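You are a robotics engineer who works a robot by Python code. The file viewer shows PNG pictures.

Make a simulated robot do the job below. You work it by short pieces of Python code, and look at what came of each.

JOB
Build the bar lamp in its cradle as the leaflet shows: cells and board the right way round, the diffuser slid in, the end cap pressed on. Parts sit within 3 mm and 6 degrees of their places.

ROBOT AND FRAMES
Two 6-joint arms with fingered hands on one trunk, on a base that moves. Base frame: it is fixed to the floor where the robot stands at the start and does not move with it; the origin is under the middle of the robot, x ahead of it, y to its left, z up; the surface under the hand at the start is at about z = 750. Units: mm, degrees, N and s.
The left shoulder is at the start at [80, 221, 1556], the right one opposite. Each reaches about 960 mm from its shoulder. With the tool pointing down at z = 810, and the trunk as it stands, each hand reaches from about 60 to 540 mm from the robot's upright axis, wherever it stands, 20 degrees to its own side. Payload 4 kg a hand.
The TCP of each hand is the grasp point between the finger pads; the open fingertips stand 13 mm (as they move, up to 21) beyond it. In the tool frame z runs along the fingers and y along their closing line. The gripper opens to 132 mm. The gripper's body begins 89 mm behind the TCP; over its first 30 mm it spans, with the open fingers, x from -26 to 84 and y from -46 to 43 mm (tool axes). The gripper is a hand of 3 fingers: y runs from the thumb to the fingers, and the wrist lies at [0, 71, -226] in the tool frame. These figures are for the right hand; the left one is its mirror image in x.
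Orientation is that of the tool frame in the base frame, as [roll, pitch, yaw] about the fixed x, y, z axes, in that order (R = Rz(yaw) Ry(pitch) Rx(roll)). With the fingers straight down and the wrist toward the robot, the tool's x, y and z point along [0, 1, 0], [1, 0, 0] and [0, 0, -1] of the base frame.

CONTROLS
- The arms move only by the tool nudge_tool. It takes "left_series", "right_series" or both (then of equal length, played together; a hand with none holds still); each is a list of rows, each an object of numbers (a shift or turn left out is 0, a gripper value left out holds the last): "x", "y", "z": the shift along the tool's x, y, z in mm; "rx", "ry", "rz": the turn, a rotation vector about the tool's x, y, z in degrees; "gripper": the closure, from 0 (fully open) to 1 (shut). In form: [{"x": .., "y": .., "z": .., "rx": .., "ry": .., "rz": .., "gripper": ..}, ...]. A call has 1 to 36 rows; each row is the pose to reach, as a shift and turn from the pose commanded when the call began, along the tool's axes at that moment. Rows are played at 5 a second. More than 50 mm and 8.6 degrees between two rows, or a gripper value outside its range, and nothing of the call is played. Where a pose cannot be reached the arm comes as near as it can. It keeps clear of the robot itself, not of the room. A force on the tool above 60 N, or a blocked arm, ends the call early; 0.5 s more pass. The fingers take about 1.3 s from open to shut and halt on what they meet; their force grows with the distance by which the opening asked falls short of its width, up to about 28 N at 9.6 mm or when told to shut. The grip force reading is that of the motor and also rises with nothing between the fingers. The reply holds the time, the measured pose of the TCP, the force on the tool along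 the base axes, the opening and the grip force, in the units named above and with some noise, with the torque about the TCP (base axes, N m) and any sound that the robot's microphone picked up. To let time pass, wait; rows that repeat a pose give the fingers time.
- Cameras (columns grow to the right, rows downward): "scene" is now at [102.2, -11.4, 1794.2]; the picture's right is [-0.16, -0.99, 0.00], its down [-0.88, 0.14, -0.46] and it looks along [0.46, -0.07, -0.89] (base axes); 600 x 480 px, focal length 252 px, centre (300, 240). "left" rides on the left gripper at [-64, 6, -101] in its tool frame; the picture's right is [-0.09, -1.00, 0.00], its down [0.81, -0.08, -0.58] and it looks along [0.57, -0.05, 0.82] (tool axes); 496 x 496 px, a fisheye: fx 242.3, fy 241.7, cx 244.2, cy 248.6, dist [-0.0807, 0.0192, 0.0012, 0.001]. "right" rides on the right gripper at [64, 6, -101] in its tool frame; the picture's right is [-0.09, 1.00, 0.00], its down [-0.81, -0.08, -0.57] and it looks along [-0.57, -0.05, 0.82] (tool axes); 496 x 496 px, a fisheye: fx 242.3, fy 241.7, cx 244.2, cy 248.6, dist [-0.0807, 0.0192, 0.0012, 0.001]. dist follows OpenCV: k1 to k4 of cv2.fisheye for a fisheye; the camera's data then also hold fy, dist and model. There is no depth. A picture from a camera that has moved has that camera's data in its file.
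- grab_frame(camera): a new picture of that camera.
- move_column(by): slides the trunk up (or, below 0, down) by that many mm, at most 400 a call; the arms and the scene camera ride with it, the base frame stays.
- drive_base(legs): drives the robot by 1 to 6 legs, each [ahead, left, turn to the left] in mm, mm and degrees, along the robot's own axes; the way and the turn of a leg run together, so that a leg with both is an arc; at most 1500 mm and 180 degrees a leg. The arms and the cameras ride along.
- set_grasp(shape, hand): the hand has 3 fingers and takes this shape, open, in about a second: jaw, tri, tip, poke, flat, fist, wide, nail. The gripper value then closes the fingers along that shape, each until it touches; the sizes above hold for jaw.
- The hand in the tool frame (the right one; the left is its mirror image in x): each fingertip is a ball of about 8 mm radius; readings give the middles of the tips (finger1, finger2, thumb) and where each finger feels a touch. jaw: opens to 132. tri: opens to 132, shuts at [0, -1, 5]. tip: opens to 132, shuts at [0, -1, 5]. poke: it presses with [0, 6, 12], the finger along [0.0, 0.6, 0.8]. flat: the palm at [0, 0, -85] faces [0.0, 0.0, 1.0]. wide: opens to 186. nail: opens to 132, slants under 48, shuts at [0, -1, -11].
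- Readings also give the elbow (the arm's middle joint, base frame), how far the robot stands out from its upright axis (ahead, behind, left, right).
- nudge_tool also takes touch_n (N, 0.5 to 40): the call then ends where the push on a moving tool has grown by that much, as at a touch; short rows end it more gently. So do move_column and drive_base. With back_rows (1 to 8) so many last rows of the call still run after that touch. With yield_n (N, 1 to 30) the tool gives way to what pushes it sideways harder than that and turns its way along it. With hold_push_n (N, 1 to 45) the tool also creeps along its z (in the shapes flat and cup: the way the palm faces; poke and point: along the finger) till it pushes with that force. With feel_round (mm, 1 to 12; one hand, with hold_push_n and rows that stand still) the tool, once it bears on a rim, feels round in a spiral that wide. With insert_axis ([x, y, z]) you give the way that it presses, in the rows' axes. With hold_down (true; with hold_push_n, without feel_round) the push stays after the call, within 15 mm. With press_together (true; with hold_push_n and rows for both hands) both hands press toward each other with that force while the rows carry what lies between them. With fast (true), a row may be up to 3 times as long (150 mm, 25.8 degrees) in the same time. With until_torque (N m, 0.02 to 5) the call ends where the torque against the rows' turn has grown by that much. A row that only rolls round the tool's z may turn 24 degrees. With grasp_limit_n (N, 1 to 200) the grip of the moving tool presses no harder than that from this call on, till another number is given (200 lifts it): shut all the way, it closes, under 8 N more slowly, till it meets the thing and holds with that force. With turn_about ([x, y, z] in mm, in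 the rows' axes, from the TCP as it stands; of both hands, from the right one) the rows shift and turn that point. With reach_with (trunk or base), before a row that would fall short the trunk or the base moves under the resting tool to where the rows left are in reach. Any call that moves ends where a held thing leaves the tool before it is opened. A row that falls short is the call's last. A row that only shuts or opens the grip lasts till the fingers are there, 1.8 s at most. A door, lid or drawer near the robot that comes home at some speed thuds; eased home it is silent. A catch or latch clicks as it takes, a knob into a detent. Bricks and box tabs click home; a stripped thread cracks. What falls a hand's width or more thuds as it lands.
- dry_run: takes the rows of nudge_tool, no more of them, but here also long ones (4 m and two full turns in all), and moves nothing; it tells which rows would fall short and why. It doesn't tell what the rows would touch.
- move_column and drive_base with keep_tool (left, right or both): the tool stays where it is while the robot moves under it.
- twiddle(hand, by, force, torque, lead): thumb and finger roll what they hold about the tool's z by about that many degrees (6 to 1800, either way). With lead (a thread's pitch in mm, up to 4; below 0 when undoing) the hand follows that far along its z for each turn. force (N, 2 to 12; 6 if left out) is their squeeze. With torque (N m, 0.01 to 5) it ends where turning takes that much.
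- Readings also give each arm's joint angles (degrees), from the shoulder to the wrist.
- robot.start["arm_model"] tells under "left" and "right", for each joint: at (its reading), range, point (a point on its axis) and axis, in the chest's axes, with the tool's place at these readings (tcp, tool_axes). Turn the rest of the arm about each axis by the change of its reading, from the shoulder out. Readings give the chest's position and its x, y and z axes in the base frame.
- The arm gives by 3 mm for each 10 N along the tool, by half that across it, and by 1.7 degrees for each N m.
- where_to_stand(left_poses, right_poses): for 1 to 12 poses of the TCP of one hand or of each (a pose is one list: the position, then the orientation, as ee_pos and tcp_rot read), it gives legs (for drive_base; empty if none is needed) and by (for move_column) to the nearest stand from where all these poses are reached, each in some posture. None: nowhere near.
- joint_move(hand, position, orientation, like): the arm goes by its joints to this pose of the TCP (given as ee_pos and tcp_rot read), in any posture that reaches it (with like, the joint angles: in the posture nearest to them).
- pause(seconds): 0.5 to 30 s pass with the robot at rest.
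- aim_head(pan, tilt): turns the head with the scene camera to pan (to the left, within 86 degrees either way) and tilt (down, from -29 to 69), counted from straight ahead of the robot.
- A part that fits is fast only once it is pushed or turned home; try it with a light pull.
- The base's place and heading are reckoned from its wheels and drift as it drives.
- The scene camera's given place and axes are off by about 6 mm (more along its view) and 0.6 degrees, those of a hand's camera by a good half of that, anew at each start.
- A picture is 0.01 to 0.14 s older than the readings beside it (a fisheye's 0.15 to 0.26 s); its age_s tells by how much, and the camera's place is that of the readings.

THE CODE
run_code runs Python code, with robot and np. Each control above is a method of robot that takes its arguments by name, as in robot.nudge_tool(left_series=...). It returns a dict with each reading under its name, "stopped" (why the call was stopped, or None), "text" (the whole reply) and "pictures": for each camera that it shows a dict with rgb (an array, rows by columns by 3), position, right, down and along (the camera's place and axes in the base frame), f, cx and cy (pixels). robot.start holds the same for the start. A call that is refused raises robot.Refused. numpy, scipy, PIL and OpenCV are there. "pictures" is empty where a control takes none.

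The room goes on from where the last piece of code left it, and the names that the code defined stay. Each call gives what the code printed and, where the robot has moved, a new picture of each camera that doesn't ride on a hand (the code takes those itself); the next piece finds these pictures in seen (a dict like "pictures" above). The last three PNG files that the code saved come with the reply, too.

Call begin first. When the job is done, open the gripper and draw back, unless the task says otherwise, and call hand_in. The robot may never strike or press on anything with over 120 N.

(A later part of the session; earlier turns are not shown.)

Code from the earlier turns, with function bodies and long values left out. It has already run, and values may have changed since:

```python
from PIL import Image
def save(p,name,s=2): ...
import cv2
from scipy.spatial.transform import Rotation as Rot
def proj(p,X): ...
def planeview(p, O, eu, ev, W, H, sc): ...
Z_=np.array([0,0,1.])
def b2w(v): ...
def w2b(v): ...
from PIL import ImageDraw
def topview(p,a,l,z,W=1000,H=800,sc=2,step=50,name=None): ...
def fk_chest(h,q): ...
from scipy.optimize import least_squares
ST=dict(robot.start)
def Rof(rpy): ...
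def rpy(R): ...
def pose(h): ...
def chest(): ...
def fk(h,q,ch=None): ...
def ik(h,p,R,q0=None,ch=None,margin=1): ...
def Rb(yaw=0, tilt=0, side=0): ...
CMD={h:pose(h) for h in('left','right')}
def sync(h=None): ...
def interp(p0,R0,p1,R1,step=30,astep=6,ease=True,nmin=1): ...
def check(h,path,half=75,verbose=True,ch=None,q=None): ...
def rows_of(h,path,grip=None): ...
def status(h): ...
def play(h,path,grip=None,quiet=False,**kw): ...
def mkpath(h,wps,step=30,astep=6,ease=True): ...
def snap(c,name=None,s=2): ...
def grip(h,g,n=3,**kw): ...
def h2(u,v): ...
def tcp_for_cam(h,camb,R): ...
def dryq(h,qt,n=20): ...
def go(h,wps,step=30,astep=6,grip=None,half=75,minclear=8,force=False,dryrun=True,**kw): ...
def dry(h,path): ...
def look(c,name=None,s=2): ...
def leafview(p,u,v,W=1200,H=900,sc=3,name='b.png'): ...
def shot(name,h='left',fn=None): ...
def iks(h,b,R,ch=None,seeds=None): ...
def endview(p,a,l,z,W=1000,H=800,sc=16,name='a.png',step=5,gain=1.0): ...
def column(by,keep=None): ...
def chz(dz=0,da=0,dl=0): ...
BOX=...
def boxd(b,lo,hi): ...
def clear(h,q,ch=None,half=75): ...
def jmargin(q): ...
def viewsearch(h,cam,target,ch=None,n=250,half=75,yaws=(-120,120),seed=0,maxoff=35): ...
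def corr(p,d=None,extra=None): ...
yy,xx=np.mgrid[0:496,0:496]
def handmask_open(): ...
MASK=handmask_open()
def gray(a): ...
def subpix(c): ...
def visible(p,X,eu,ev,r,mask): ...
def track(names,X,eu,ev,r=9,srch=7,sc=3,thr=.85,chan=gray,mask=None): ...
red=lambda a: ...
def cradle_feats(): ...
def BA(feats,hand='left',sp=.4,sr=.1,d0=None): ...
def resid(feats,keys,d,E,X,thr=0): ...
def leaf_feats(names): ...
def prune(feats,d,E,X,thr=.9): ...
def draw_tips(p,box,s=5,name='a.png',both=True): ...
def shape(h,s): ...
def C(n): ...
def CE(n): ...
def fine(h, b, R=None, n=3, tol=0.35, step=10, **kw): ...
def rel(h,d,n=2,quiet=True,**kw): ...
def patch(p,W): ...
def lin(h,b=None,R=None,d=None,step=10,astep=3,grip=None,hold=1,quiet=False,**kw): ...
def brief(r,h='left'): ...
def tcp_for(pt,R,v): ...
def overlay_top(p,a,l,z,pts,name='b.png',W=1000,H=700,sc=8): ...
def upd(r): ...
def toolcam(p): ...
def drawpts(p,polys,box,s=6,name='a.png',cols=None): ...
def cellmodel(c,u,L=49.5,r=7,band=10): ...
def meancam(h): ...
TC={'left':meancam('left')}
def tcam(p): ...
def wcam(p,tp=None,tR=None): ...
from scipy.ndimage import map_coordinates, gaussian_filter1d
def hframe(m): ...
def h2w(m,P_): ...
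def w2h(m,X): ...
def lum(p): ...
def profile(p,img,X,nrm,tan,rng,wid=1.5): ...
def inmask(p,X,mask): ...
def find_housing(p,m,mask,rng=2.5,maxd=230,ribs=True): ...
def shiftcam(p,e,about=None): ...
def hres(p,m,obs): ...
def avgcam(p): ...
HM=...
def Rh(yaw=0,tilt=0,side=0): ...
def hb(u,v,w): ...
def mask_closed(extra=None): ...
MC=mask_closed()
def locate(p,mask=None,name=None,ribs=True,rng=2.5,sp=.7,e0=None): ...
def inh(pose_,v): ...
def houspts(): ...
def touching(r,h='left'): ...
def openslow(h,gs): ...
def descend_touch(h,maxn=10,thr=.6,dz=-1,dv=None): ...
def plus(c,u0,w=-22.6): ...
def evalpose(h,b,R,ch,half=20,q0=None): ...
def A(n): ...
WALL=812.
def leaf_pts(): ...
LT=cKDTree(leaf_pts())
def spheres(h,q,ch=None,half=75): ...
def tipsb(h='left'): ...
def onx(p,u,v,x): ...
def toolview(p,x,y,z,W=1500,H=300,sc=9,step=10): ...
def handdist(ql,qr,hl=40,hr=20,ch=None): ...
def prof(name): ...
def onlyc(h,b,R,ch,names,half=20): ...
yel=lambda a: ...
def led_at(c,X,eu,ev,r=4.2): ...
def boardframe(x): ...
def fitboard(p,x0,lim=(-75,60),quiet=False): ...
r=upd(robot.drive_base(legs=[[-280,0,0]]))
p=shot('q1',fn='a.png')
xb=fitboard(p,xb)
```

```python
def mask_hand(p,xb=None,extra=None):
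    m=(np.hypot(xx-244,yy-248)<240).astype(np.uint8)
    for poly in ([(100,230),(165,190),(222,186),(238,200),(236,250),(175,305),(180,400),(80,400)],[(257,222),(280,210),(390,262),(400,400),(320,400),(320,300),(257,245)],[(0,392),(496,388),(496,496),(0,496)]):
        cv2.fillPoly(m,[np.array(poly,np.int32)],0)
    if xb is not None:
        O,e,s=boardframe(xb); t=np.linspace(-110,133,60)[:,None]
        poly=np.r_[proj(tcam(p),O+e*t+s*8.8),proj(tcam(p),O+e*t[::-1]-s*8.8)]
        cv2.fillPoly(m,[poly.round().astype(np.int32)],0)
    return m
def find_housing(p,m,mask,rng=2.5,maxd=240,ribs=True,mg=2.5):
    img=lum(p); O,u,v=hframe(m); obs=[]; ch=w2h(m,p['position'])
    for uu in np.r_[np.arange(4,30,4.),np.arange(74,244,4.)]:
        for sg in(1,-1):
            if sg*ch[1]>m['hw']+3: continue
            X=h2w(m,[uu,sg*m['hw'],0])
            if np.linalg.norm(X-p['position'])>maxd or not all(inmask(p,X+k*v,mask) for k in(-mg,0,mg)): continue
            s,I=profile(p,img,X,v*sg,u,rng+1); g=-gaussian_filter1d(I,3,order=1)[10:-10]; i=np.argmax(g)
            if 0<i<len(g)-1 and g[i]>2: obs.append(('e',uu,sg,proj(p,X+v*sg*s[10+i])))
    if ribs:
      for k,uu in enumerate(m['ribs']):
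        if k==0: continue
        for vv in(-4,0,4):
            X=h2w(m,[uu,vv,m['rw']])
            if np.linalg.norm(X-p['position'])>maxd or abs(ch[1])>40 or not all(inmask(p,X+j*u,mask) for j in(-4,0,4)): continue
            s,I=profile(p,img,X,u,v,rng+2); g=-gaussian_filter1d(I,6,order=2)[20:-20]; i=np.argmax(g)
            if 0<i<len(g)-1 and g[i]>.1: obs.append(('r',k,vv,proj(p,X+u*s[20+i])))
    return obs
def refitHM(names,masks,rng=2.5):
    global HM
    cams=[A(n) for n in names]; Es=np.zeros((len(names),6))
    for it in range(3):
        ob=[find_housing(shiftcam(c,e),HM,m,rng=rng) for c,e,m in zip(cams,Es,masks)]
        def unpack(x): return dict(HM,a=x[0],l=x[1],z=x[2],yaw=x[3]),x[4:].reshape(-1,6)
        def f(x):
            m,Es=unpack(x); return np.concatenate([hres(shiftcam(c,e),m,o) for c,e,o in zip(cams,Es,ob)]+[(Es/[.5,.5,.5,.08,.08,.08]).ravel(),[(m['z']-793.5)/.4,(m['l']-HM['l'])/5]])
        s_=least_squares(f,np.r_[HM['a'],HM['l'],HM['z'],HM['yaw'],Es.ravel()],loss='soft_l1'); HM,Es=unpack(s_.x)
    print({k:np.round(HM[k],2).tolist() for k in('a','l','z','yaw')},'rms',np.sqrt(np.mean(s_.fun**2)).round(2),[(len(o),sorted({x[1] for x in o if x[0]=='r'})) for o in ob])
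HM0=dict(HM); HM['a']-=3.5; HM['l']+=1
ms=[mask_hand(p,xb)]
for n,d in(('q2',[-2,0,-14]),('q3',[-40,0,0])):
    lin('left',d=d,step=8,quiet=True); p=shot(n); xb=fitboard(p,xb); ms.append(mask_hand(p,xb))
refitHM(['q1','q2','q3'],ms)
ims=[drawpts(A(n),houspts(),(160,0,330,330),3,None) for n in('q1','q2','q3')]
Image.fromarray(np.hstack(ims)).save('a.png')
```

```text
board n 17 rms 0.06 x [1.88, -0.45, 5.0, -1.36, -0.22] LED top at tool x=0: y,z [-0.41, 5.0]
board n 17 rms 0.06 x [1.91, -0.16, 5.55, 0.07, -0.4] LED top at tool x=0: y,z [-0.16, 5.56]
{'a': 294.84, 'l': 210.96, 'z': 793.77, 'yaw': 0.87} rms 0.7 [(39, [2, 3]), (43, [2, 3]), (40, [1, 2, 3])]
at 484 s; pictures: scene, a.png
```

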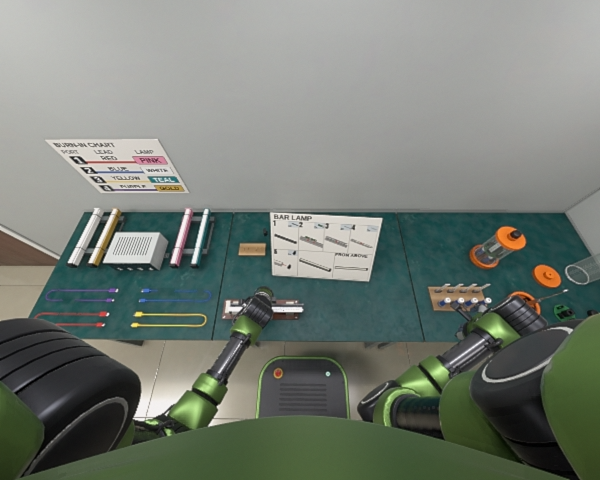

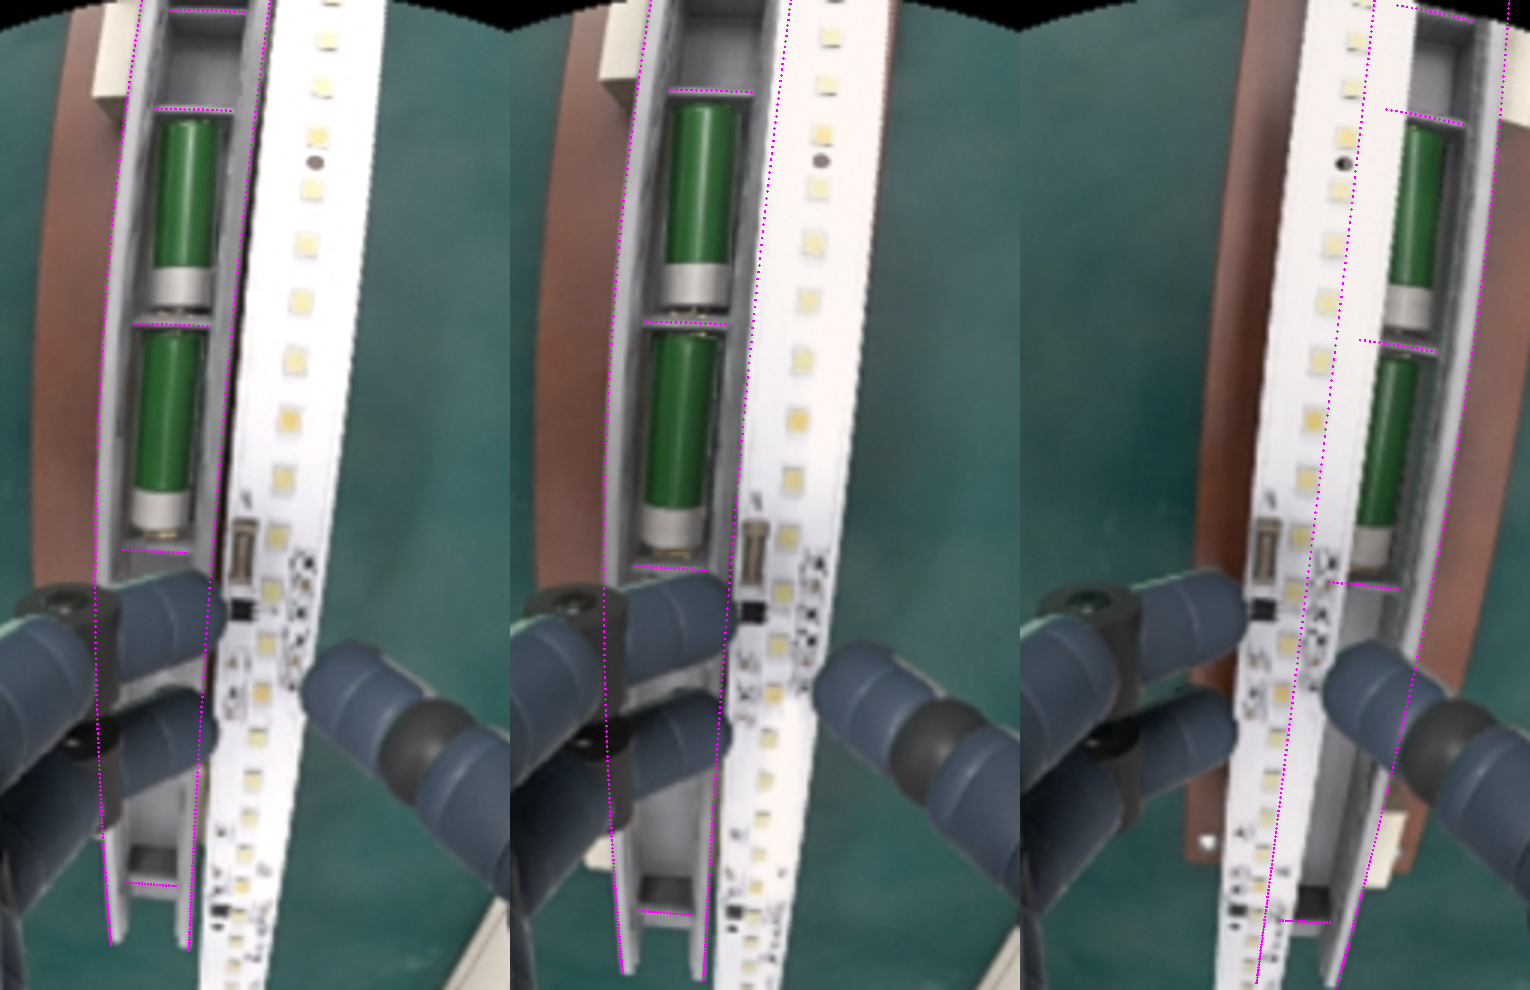

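```python
FAR,CON=-155.8,129.
def boardpts(xb):
    O,e,s=boardframe(xb); dn=np.array([0,0,1.3]); return np.array([O+e*FAR+dn,O+dn,O+e*CON+dn])
def bstate(name):
    global xb
    p=shot(name); xb=fitboard(p,xb); tv=locate(p,mask_hand(p,xb),ribs=False); B=inh(tv,boardpts(xb)); print('far,mid,con',B.round(1).tolist(),'F',w2b(ST['left_mean force']),'tcpw',round(w2h(HM,tv[0])[2],1)); return p,B
def hvec(du,dv,dw): O,u,v=hframe(HM); return w2b(u*du+v*dv+Z_*dw)
RT=Rh(-180,2.5,8.3)
t=tcp_for(hb(282,0,14),RT,boardpts(xb)[0]); print(t)
lin('left',[t[0],t[1],t[2]+8],RT,step=6,astep=1.5,quiet=True)
lin('left',t,RT,step=4)
p,B=bstate('q4'); save(p,'a.png')
```

```text
[293.8 341.8 837.8]
left at [291.8 340.2 838.9] err [-2.1 -1.6  1.1] [ 0.1 -0.  -0.1] F [ 0.1 -0.  -0.2] open 12.1 gf 3.3 q [ -14.4  -19.6    0.    95.2   -4.2  -37.5 -160.2] stop None
board n 17 rms 0.05 x [1.9, -0.15, 5.53, 0.09, -0.41] LED top at tool x=0: y,z [-0.15, 5.55]
locate n 9 ribs [] rms 0.52 e [0.08, 0.0, 0.51, 0.0, -0.01, 0.08] tcp(h) [129.27, -0.94, 45.63]
far,mid,con [[280.5, -1.5, 15.9], [126.4, -1.1, 39.1], [-1.1, -0.7, 58.3]] F [-0.4  0.1 -0.3] tcpw 45.6
at 488 s; pictures: scene, a.png
```

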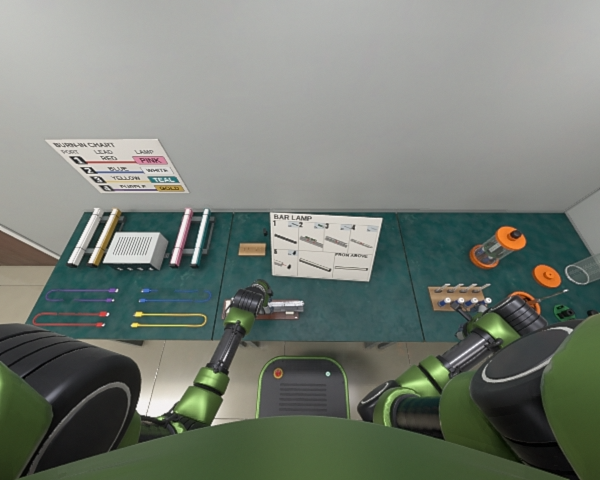

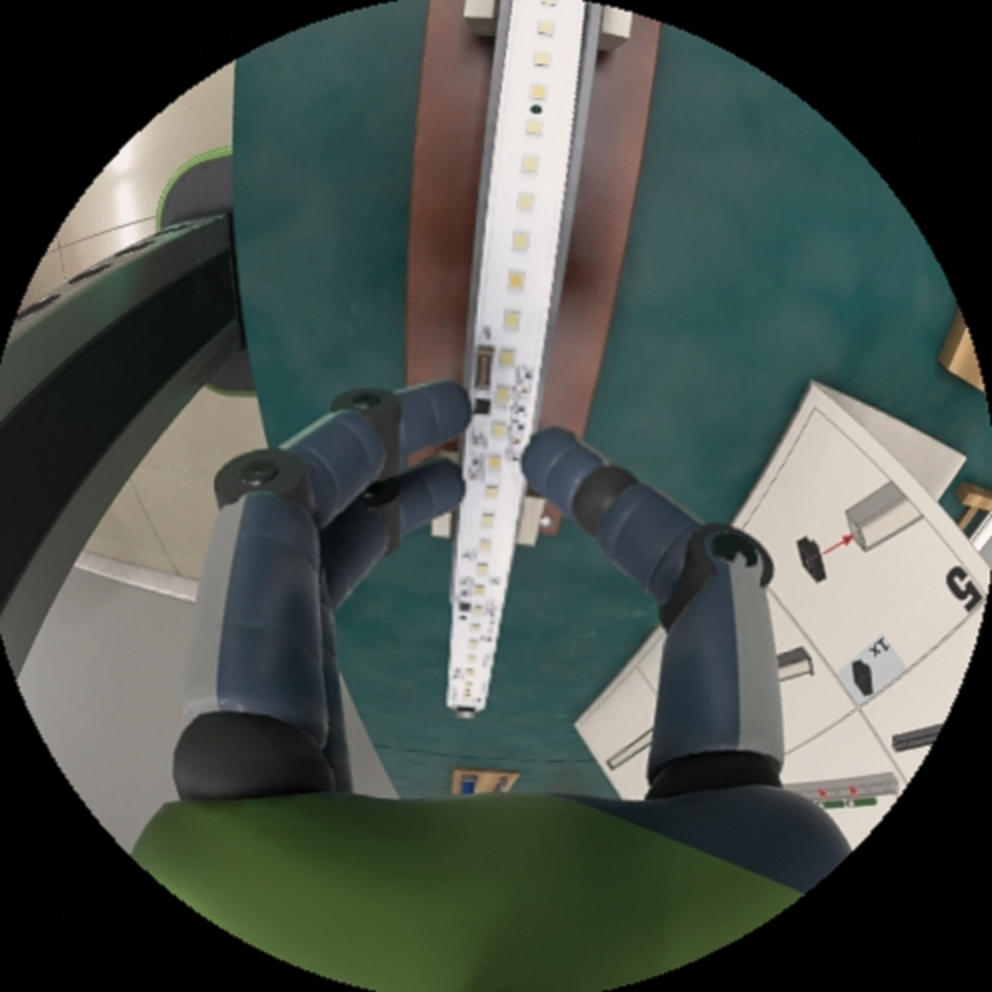

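```python
def locate(p,mask=None,ribs=True,rng=2.5,sp=.7,e0=None,mg=2.5):
    mask=MC if mask is None else mask
    c=avgcam(p); e=np.zeros(6) if e0 is None else np.array(e0,float)
    for it in range(2):
        ob=find_housing(shiftcam(c,e),HM,mask,ribs=ribs,rng=rng,mg=mg)
        s_=least_squares(lambda x:np.r_[hres(shiftcam(c,x),HM,ob),x/[sp,sp,.6,.1,.1,.15]],e,loss='soft_l1'); e=s_.x
    c=shiftcam(c,e); t=TC[p['hand']]
    Rw=np.stack([c['right'],c['down'],c['along']],1)@np.stack([t['right'],t['down'],t['along']],1).T
    U,_,Vt=np.linalg.svd(Rw); Rw=U@Vt
    tp=c['position']-Rw@t['position']; p['vis']=(tp,Rw); p['viscam']=c
    print('locate n',len(ob),'ribs',sorted({o[1] for o in ob if o[0]=='r'}),'rms',round(np.sqrt(np.mean(s_.fun**2)),2),'e',e.round(2).tolist(),'tcp(h)',w2h(HM,tp).round(2).tolist())
    return tp,Rw
def bstate(name):
    global xb
    p=shot(name); xb=fitboard(p,xb); tv=locate(p,mask_hand(p,xb),ribs=False,rng=1.3,mg=1.5); B=inh(tv,boardpts(xb)); print('far,mid,con',B.round(1).tolist(),'F',w2b(ST['left_mean force'])); return p,B
def adjust(h,du=0,dv=0,dw=0,dyaw=0,n=3,step=3):
    R=Rot.from_euler('z',dyaw,degrees=True).as_matrix()@CMD[h][1]
    return lin(h,d=hvec(du,dv,dw),R=R,step=step,quiet=True,hold=n-1)
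def center(B,du=0,dw=0,g=1.):
    # yaw (ccw from above) moves the far end toward -v
    dyaw=np.degrees((B[0,1]-B[2,1])/(B[0,0]-B[2,0])); adjust('left',du,-B[1,1]*g,dw,dyaw*g)
center(B,1,-8); p,B=bstate('q5')
center(B,0,-5); p,B=bstate('q6')
drawpts(p['viscam'],houspts(),(200,0,320,330),4,'a.png');
```

```text
board n 17 rms 0.05 x [1.87, -0.31, 5.54, -0.82, -0.39] LED top at tool x=0: y,z [-0.29, 5.55]
locate n 52 ribs [] rms 0.52 e [-0.05, -0.0, 0.65, 0.03, 0.0, -0.01] tcp(h) [131.59, -0.08, 37.48]
far,mid,con [[282.9, -2.8, 8.1], [128.8, -0.1, 31.0], [1.2, 2.2, 49.9]] F [-0.1 -0.1 -0.2]
board n 17 rms 0.05 x [1.88, -0.3, 5.54, -0.81, -0.4] LED top at tool x=0: y,z [-0.28, 5.55]
locate n 54 ribs [] rms 0.83 e [-0.33, -0.0, 0.64, 0.05, 0.01, 0.16] tcp(h) [131.92, -0.14, 32.52]
far,mid,con [[283.2, -0.1, 3.3], [129.1, -0.2, 26.0], [1.5, -0.3, 44.8]] F [ 0.4 -0.1 -0.1]
at 492 s; pictures: scene, a.png
```

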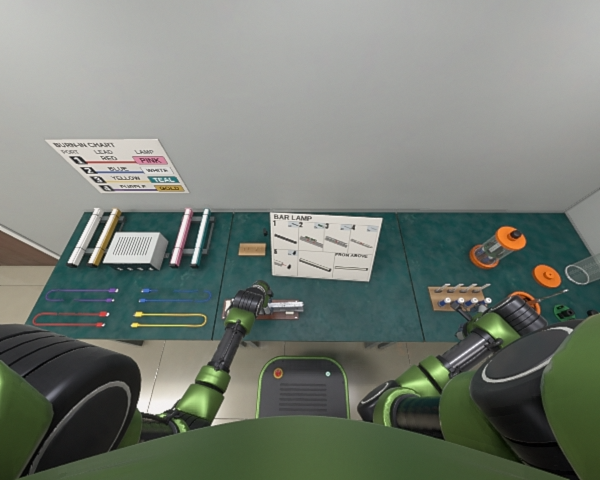

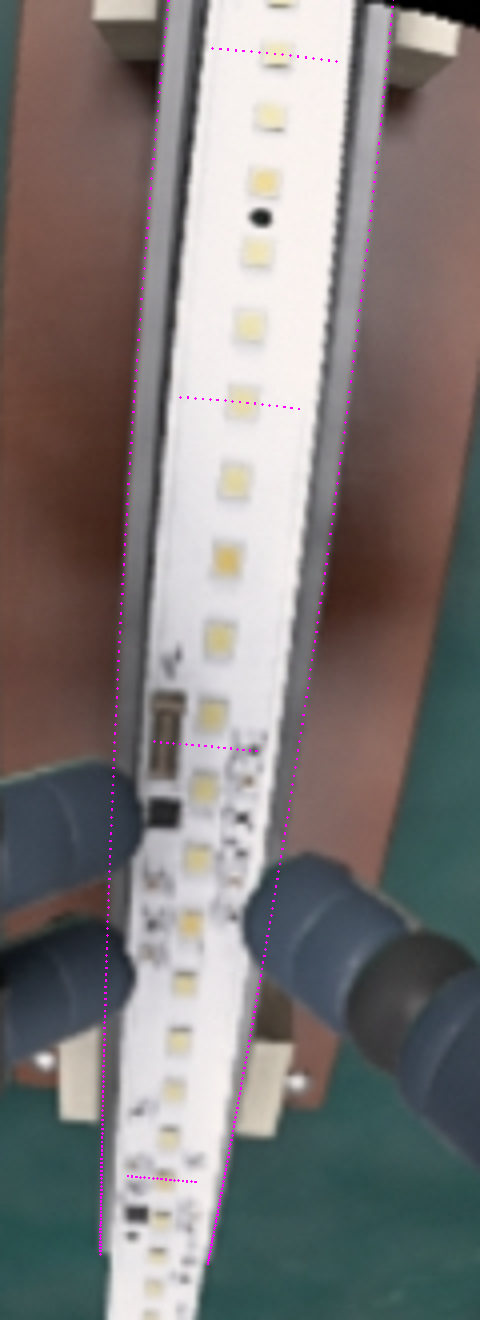

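```python
adjust('left',0,0,-6); p,B=bstate('q7')
if abs(xb[4]+.4)<.3:
    center(B,1.5,-3); p,B=bstate('q8')
drawpts(p['viscam'],houspts(),(200,0,320,330),4,'a.png');
```

```text
board n 17 rms 0.05 x [1.88, -0.31, 5.56, -0.82, -0.41] LED top at tool x=0: y,z [-0.28, 5.57]
locate n 57 ribs [] rms 0.61 e [0.31, 0.0, 0.26, -0.02, -0.01, 0.04] tcp(h) [131.27, -0.18, 26.4]
far,mid,con [[282.5, 0.1, -3.1], [128.4, -0.2, 19.9], [0.8, -0.5, 38.9]] F [ 0.4 -0.1 -0.1]
board n 17 rms 0.05 x [1.88, -0.31, 5.54, -0.82, -0.41] LED top at tool x=0: y,z [-0.28, 5.56]
locate n 57 ribs [] rms 0.7 e [-0.17, -0.0, -0.47, 0.11, 0.01, 0.13] tcp(h) [132.71, 0.01, 23.42]
far,mid,con [[284.0, 0.1, -5.8], [129.9, -0.0, 16.9], [2.3, -0.2, 35.7]] F [-0.1 -0.2  0.4]
at 495 s; pictures: scene, a.png
```

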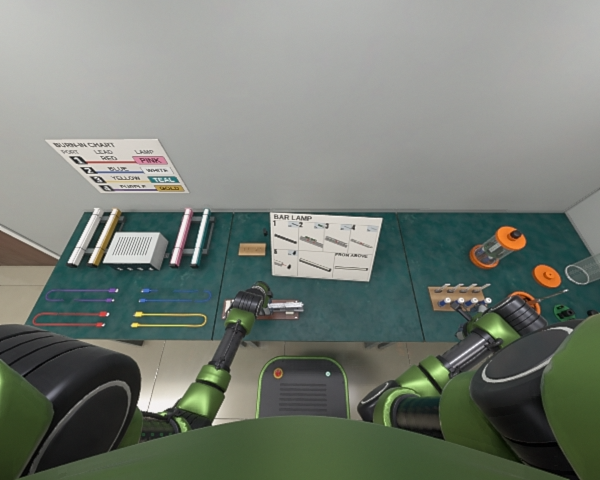

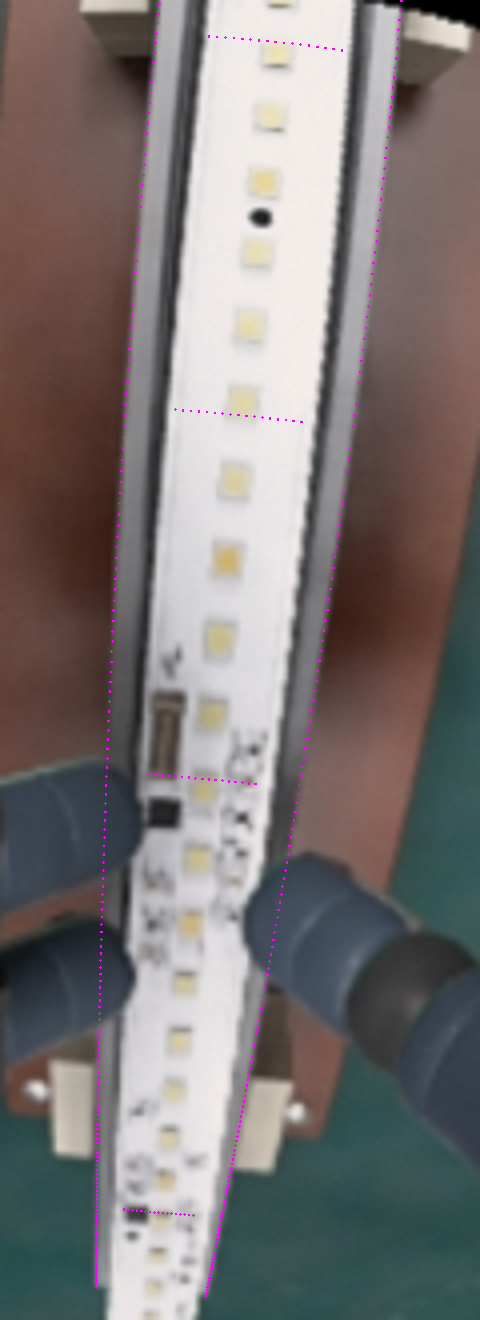

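```python
x_ref=xb[0]
for i in range(7):
    adjust('left',1,0,0); p,B=bstate('q9')
    if abs(xb[0]-x_ref)>.12 or w2b(ST['left_mean force'])[1]<-.7: print('contact'); break
```

```text
board n 17 rms 0.05 x [1.88, -0.31, 5.56, -0.84, -0.45] LED top at tool x=0: y,z [-0.29, 5.58]
locate n 58 ribs [] rms 0.72 e [-0.02, -0.0, 0.0, 0.06, 0.0, 0.16] tcp(h) [134.71, -0.02, 23.68]
far,mid,con [[286.0, 0.0, -5.7], [131.9, -0.1, 17.1], [4.3, -0.2, 36.1]] F [-0.1  0.1  0. ]
board n 17 rms 0.07 x [1.89, -0.32, 5.59, -0.84, -0.49] LED top at tool x=0: y,z [-0.29, 5.6]
locate n 58 ribs [] rms 0.59 e [0.56, 0.01, 0.19, -0.02, -0.02, -0.0] tcp(h) [134.57, -0.54, 23.25]
far,mid,con [[285.8, -0.3, -6.3], [131.7, -0.6, 16.7], [4.2, -0.8, 35.7]] F [0.1 0.1 0.2]
board n 17 rms 0.05 x [1.88, -0.31, 5.56, -0.84, -0.45] LED top at tool x=0: y,z [-0.29, 5.57]
locate n 57 ribs [] rms 0.58 e [-0.34, -0.0, 0.17, -0.02, 0.01, 0.01] tcp(h) [136.78, -0.43, 23.66]
far,mid,con [[288.0, -0.2, -5.8], [134.0, -0.5, 17.1], [6.4, -0.7, 36.1]] F [ 0.1 -0.2  0.1]
board n 17 rms 0.05 x [2.09, -0.33, 5.58, -0.8, -0.43] LED top at tool x=0: y,z [-0.3, 5.6]
locate n 56 ribs [] rms 0.53 e [0.3, 0.0, -0.2, -0.01, -0.01, -0.02] tcp(h) [137.25, -0.24, 23.0]
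far,mid,con [[288.3, 0.3, -6.3], [134.2, -0.3, 16.5], [6.6, -0.7, 35.4]] F [-0.2 -0.8 -0. ]
contact
at 500 s; pictures: scene
```

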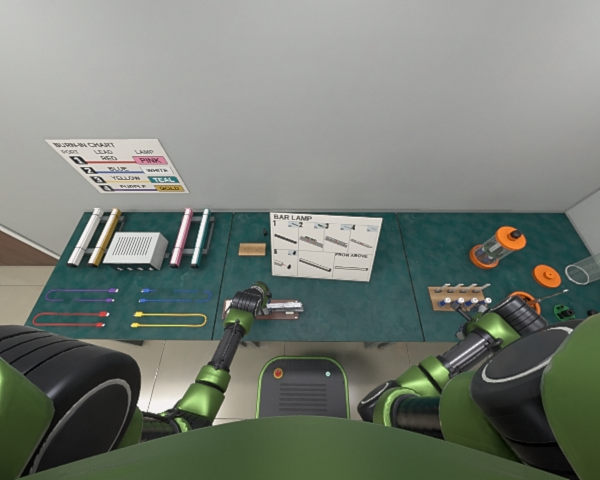

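```python
center(B,-2.2,-1); p,B=bstate('q10')
center(B,0,-2.5); p,B=bstate('q11'); brief(ST)
drawpts(p['viscam'],houspts(),(200,0,320,330),4,'a.png');
```

```text
board n 17 rms 0.06 x [1.88, -0.31, 5.55, -0.84, -0.45] LED top at tool x=0: y,z [-0.28, 5.57]
locate n 55 ribs [] rms 0.63 e [0.24, 0.0, 0.62, 0.02, -0.01, 0.03] tcp(h) [135.01, 0.57, 22.36]
far,mid,con [[286.3, -0.6, -7.1], [132.2, 0.5, 15.8], [4.6, 1.5, 34.8]] F [-0.1 -0.1 -0.3]
board n 17 rms 0.05 x [1.91, -0.32, 5.57, -0.82, 0.0] LED top at tool x=0: y,z [-0.29, 5.57]
locate n 63 ribs [] rms 0.84 e [-0.06, -0.0, -0.59, 0.05, 0.0, 0.06] tcp(h) [134.4, -0.06, 19.58]
far,mid,con [[285.8, 0.2, -8.6], [131.6, -0.1, 13.0], [3.8, -0.4, 30.9]] F [ 0.1 -0.1 -0.4]
[292.8 344.7 814.6] F [ 0.2  0.  -0.1] T [-0.01, 0.01, 0.0] {'mean force': [0.03, -0.16, -0.42], 'opening': 11.7, 'grip_force': 2.5, 'fingertips': [[-12.3, 14.0, 5.3], [12.4, 13.9, 6.1], [-0.4, -15.4, 4.6]], 'touch': [[-12.1, 7.4, 4.9], [11.0, 8.5, 5.4], [-0.2, -8.0, 5.4]]} {} None
at 503 s; pictures: scene, a.png
```

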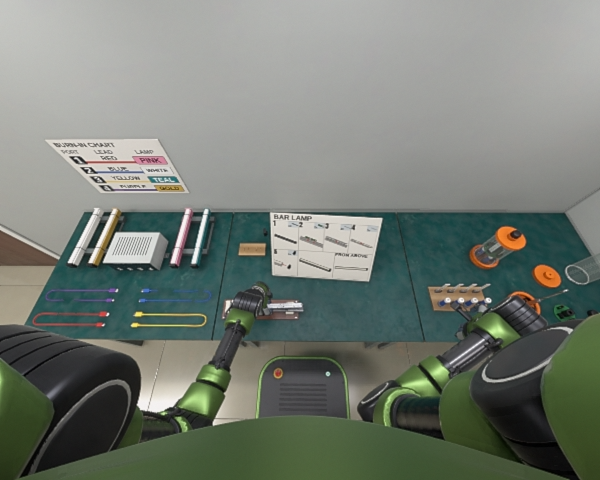

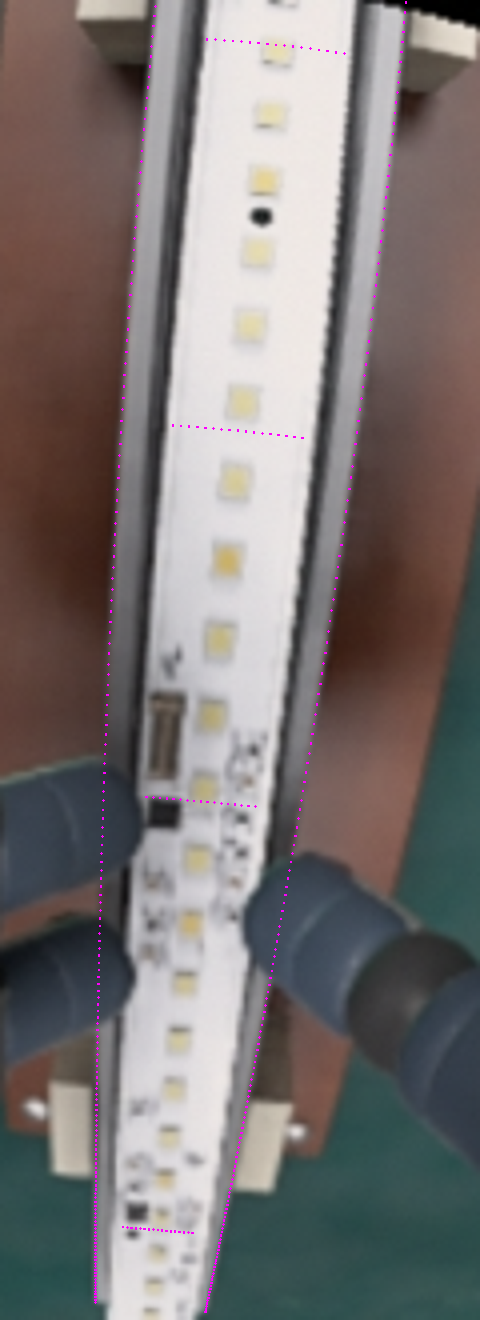

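```python
openslow('left',[.875,.875,.85,.82,.82])
p=shot('q12',fn='a.png'); brief(ST)
xb2=fitboard(p,[xb[0]+2,xb[1],xb[2]+21,xb[3],8.3]); tv=locate(p,mask_hand(p,xb2),ribs=False,rng=1.3,mg=1.5); print(inh(tv,boardpts(xb2)).round(1).tolist())
```

```text
[292.7 344.7 814.6] F [ 0.8  0.2 -0.4] T [-0.03, 0.02, -0.02] {'mean force': [-0.19, 0.03, -0.19], 'opening': 22.0, 'grip_force': 0.2, 'fingertips': [[-12.3, 20.4, 6.3], [11.8, 19.9, 5.8], [-0.8, -21.2, 4.2]]} {"left joints allow a turn about the tool's z of": [0.0, -350.0]} None
[292.7 344.7 814.6] F [-0.7 -0.1 -0.1] T [-0.01, 0.05, -0.01] {'mean force': [-0.26, 0.05, 0.05], 'opening': 22.0, 'grip_force': 0.1, 'fingertips': [[-12.3, 20.4, 6.3], [11.8, 19.9, 5.8], [-0.8, -21.2, 4.2]]} {} None
board n 19 rms 0.05 x [0.63, -1.57, 26.92, -1.18, 8.11] LED top at tool x=0: y,z [-1.56, 26.83]
locate n 75 ribs [] rms 0.99 e [-0.03, -0.0, -0.6, 0.06, 0.0, 0.07] tcp(h) [134.36, -0.1, 19.56]
[[285.6, 0.5, -7.9], [129.8, 0.1, -8.3], [0.8, -0.2, -8.7]]
at 505 s; pictures: scene, a.png
```

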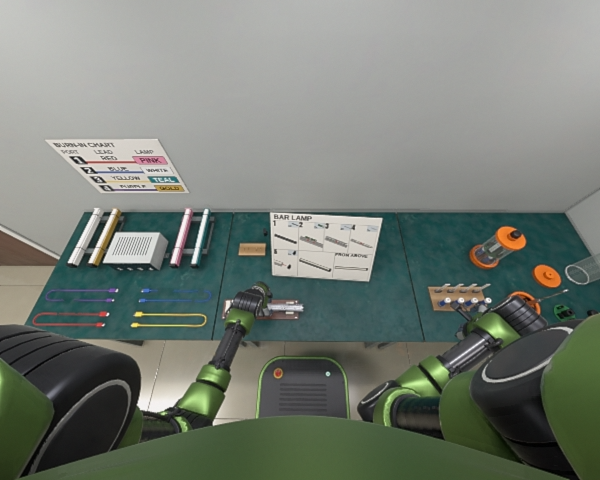

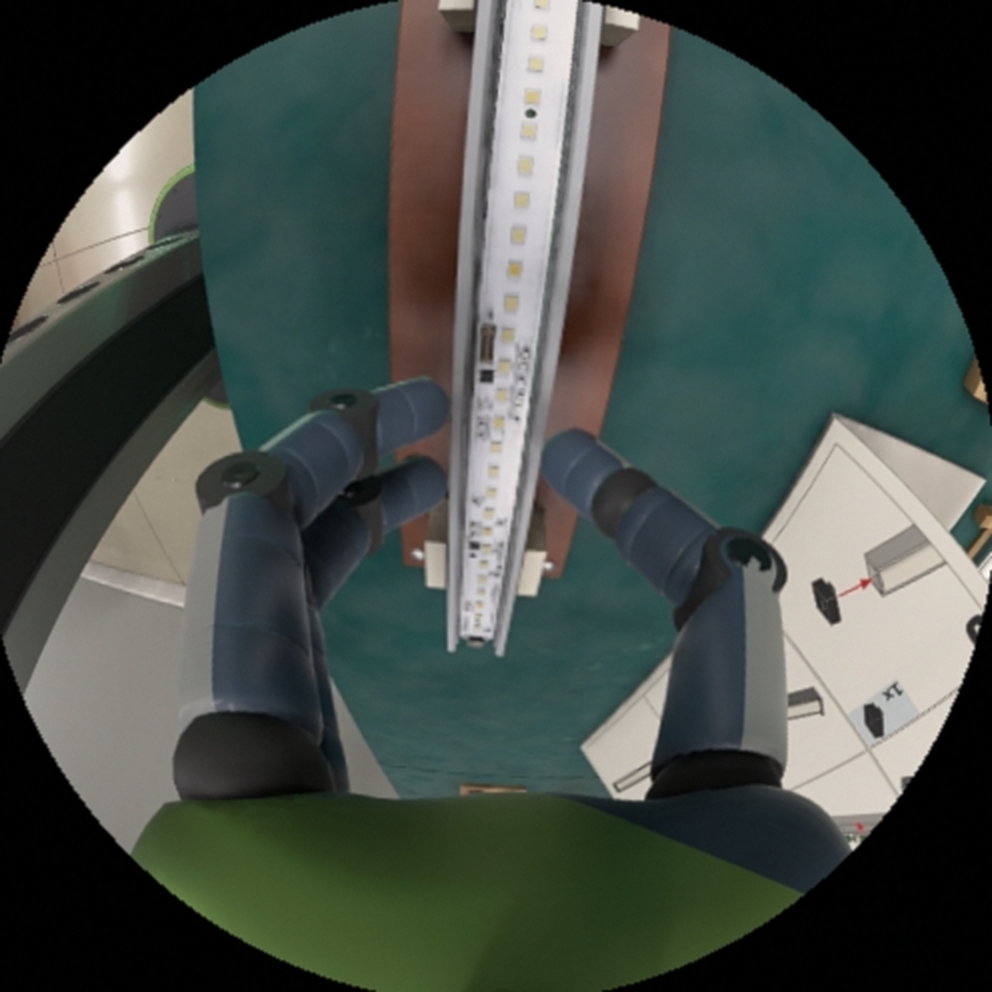

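```python
lin('left',d=[0,0,25],quiet=True); grip('left',0.3,quiet=True)
go('left',[([300,380,845],Rb(-90,2))],half=50)
go('left',[([296,545,830],Rh(0,3))],half=50)
p=shot('r1'); locate(p,MASK,ribs=False)
def hview(c,u,w,W=1200,H=400,sc=12,step=5,v=0):
    O,eu,ev=hframe(HM); im=Image.fromarray(planeview(c,h2w(HM,[u,v,w]),-eu,-ev,W,H,sc)); d=ImageDraw.Draw(im)
    for uu in range(int((u-W/2/sc)//step*step),int(u+W/2/sc)+step,step):
        X=W/2-(uu-u)*sc; d.text((X-8,2),str(uu),fill=(255,255,0))
        for vv in range(int((v-H/2/sc)//step*step),int(v+H/2/sc)+step,step):
            Y=H/2-(vv-v)*sc; d.line([(X-2,Y),(X+2,Y)],fill=(255,0,255)); d.line([(X,Y-2),(X,Y+2)],fill=(255,0,255))
    return im
I=[hview(p['viscam'],265,-6)]
go('left',[([294,290,825],Rh(0,3))],half=50)
p=shot('r2',fn='b.png'); locate(p,MASK,ribs=False); I+=[hview(p['viscam'],30,-6),hview(p['viscam'],30,0)]
Image.fromarray(np.vstack(I)).save('a.png')
```

```text
left ikerr 0.0 dq 10 q [-21.1  -7.    0.   85.8 -35.3 -93.3 -67.2] {'wall': (439, 'fing'), 'leaf': (116, 'tip'), 'table': (153, 'palm'), 'obj': (32, 'tip/housing')}
left at [297.5 379.3 845.4] err [-2.5 -0.7  0.4] [ 0.2 -0.  -0.2] F [-0.   0.2  0.3] open 91.8 gf 0.0 q [-21.6  -8.2   0.   87.2 -35.3 -93.6 -66.9] stop None
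left ikerr 0.0 dq 3 q [  17.6    2.1    0.    73.6  -11.2 -111.2  -18.2] {'wall': (405, 'wrist'), 'leaf': (138, 'tip'), 'table': (147, 'palm'), 'obj': (24, 'tip/blk2')}
left at [292.8 543.4 830.8] err [-3.2 -1.6  0.8] [-0.1  0.1  0. ] F [-1.5  0.5 -0.6] open 91.8 gf 0.1 q [  17.9    0.7    0.    75.6  -11.4 -111.5  -18.6] stop None
locate n 21 ribs [] rms 0.29 e [-0.28, -0.0, 0.53, -0.01, 0.02, 0.01] tcp(h) [333.09, 3.76, 38.05]
left ikerr 0.0 dq 5 q [ -22.1    3.1    0.    71.5   14.  -109.1   22.7] {'wall': (405, 'wrist'), 'leaf': (109, 'tip'), 'table': (142, 'palm'), 'obj': (26, 'tip/blk2')}
left at [290.8 290.  826.4] err [-3.2  0.   1.4] [-0.   0.1  0. ] F [ 0.  -0.2 -0.6] open 91.8 gf 0.0 q [ -22.4    1.8    0.    73.5   14.  -109.5   23.2] stop None
locate n 84 ribs [] rms 0.93 e [0.2, 0.0, 0.35, -0.02, -0.01, 0.03] tcp(h) [78.81, -2.48, 32.14]
at 521 s; pictures: scene, b.png, a.png
```

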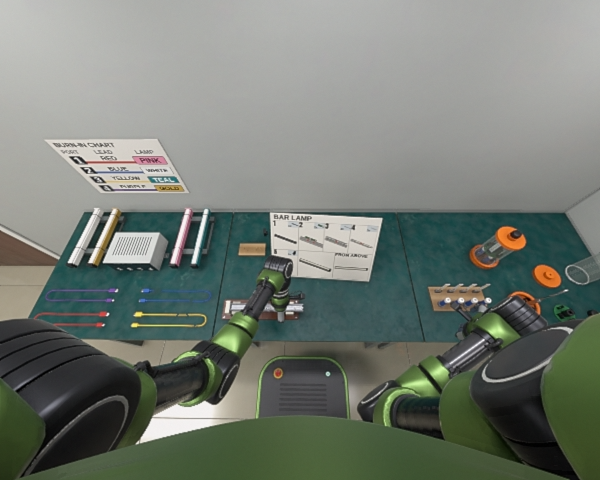

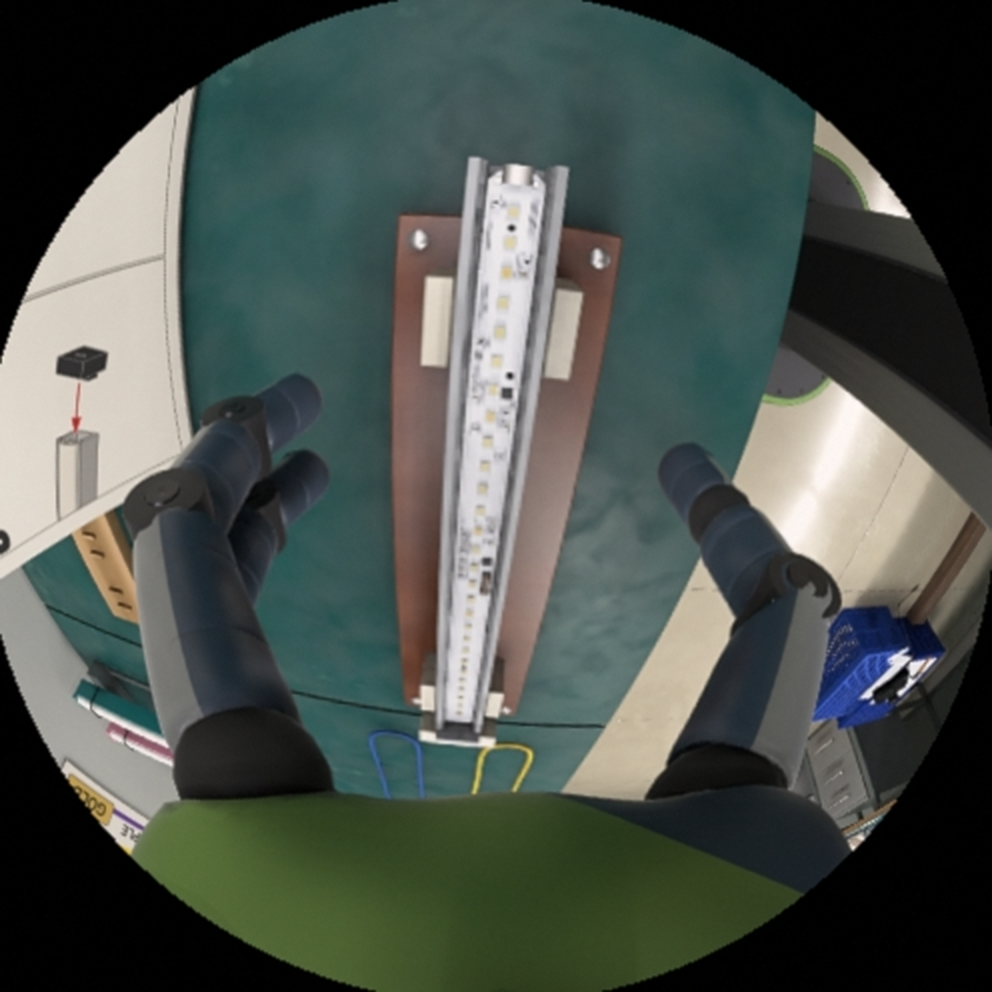

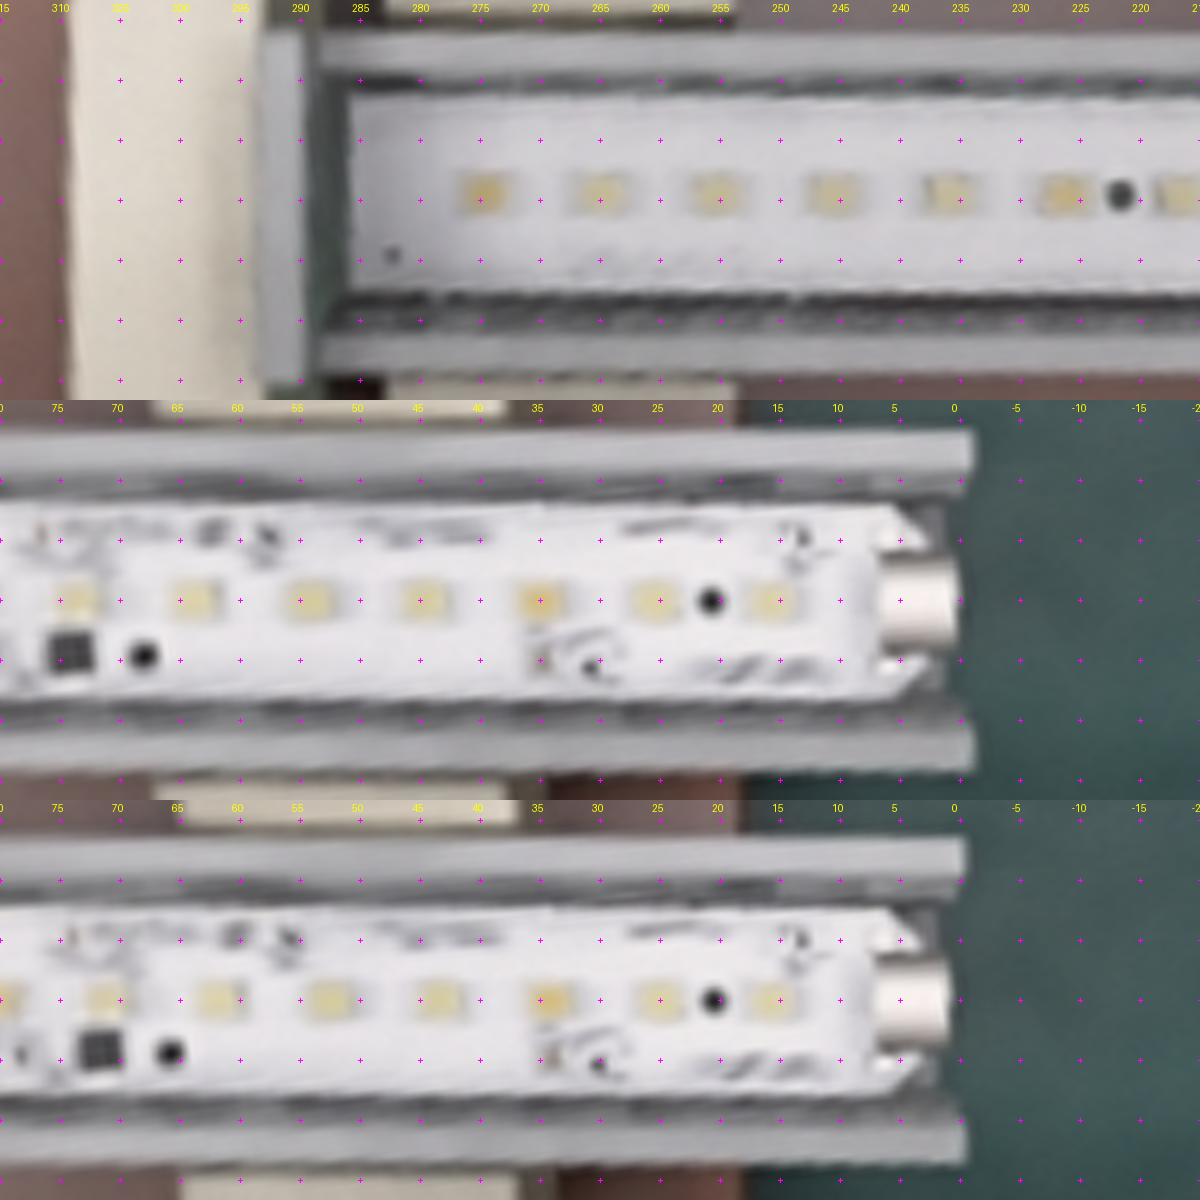

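```python
import inspect
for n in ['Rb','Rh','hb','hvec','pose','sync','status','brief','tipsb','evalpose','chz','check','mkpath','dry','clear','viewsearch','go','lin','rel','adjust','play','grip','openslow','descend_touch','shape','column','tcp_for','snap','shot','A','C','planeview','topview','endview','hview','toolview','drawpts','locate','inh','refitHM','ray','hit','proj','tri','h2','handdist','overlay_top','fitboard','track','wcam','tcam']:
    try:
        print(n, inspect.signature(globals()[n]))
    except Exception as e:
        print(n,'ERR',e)
print(BOX); print(WALL, LT); print(HM)
status()
import time; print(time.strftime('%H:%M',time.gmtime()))
```

```text
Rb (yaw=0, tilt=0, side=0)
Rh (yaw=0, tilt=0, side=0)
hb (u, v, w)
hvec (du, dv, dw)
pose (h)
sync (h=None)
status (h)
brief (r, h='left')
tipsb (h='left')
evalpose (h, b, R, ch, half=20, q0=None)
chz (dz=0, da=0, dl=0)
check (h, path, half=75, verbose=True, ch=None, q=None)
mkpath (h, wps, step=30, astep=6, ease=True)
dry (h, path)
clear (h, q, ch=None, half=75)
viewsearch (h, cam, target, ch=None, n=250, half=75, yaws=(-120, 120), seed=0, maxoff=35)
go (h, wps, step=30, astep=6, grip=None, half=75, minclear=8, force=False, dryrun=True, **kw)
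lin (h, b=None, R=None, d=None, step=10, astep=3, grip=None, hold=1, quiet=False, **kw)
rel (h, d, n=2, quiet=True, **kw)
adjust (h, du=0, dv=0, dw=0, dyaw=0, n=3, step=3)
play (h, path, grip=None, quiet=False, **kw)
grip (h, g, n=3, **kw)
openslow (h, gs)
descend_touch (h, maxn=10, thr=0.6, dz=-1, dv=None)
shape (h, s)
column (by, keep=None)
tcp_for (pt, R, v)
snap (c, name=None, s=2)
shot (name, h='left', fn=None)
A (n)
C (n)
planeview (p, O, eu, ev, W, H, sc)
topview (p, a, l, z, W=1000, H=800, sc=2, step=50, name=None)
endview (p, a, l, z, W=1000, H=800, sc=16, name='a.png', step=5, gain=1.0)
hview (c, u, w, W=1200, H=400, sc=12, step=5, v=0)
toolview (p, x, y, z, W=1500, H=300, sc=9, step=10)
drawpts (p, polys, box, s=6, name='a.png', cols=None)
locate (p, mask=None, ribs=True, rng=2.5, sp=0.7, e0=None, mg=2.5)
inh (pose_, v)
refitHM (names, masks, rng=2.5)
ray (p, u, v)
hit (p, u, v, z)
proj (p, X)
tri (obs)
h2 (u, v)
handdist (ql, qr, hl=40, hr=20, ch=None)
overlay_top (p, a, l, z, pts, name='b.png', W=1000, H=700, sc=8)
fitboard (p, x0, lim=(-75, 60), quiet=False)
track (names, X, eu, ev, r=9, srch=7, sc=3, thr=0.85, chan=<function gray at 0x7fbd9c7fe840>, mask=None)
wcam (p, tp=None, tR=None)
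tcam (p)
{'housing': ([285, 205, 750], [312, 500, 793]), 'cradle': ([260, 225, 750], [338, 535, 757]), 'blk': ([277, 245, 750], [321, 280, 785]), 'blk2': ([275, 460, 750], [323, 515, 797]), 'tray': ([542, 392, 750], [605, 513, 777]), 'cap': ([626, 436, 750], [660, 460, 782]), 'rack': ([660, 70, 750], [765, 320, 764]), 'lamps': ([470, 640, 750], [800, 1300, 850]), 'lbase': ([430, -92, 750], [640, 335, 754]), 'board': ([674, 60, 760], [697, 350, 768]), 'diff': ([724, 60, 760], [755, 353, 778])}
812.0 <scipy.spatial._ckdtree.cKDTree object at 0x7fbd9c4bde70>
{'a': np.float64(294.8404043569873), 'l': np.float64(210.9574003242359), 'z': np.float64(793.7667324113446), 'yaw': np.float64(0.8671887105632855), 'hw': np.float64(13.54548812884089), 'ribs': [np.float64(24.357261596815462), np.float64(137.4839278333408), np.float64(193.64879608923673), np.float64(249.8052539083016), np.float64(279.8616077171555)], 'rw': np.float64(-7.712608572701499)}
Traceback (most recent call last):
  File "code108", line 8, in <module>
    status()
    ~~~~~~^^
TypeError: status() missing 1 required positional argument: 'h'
at 521 s; pictures: none, as the robot has not moved
```

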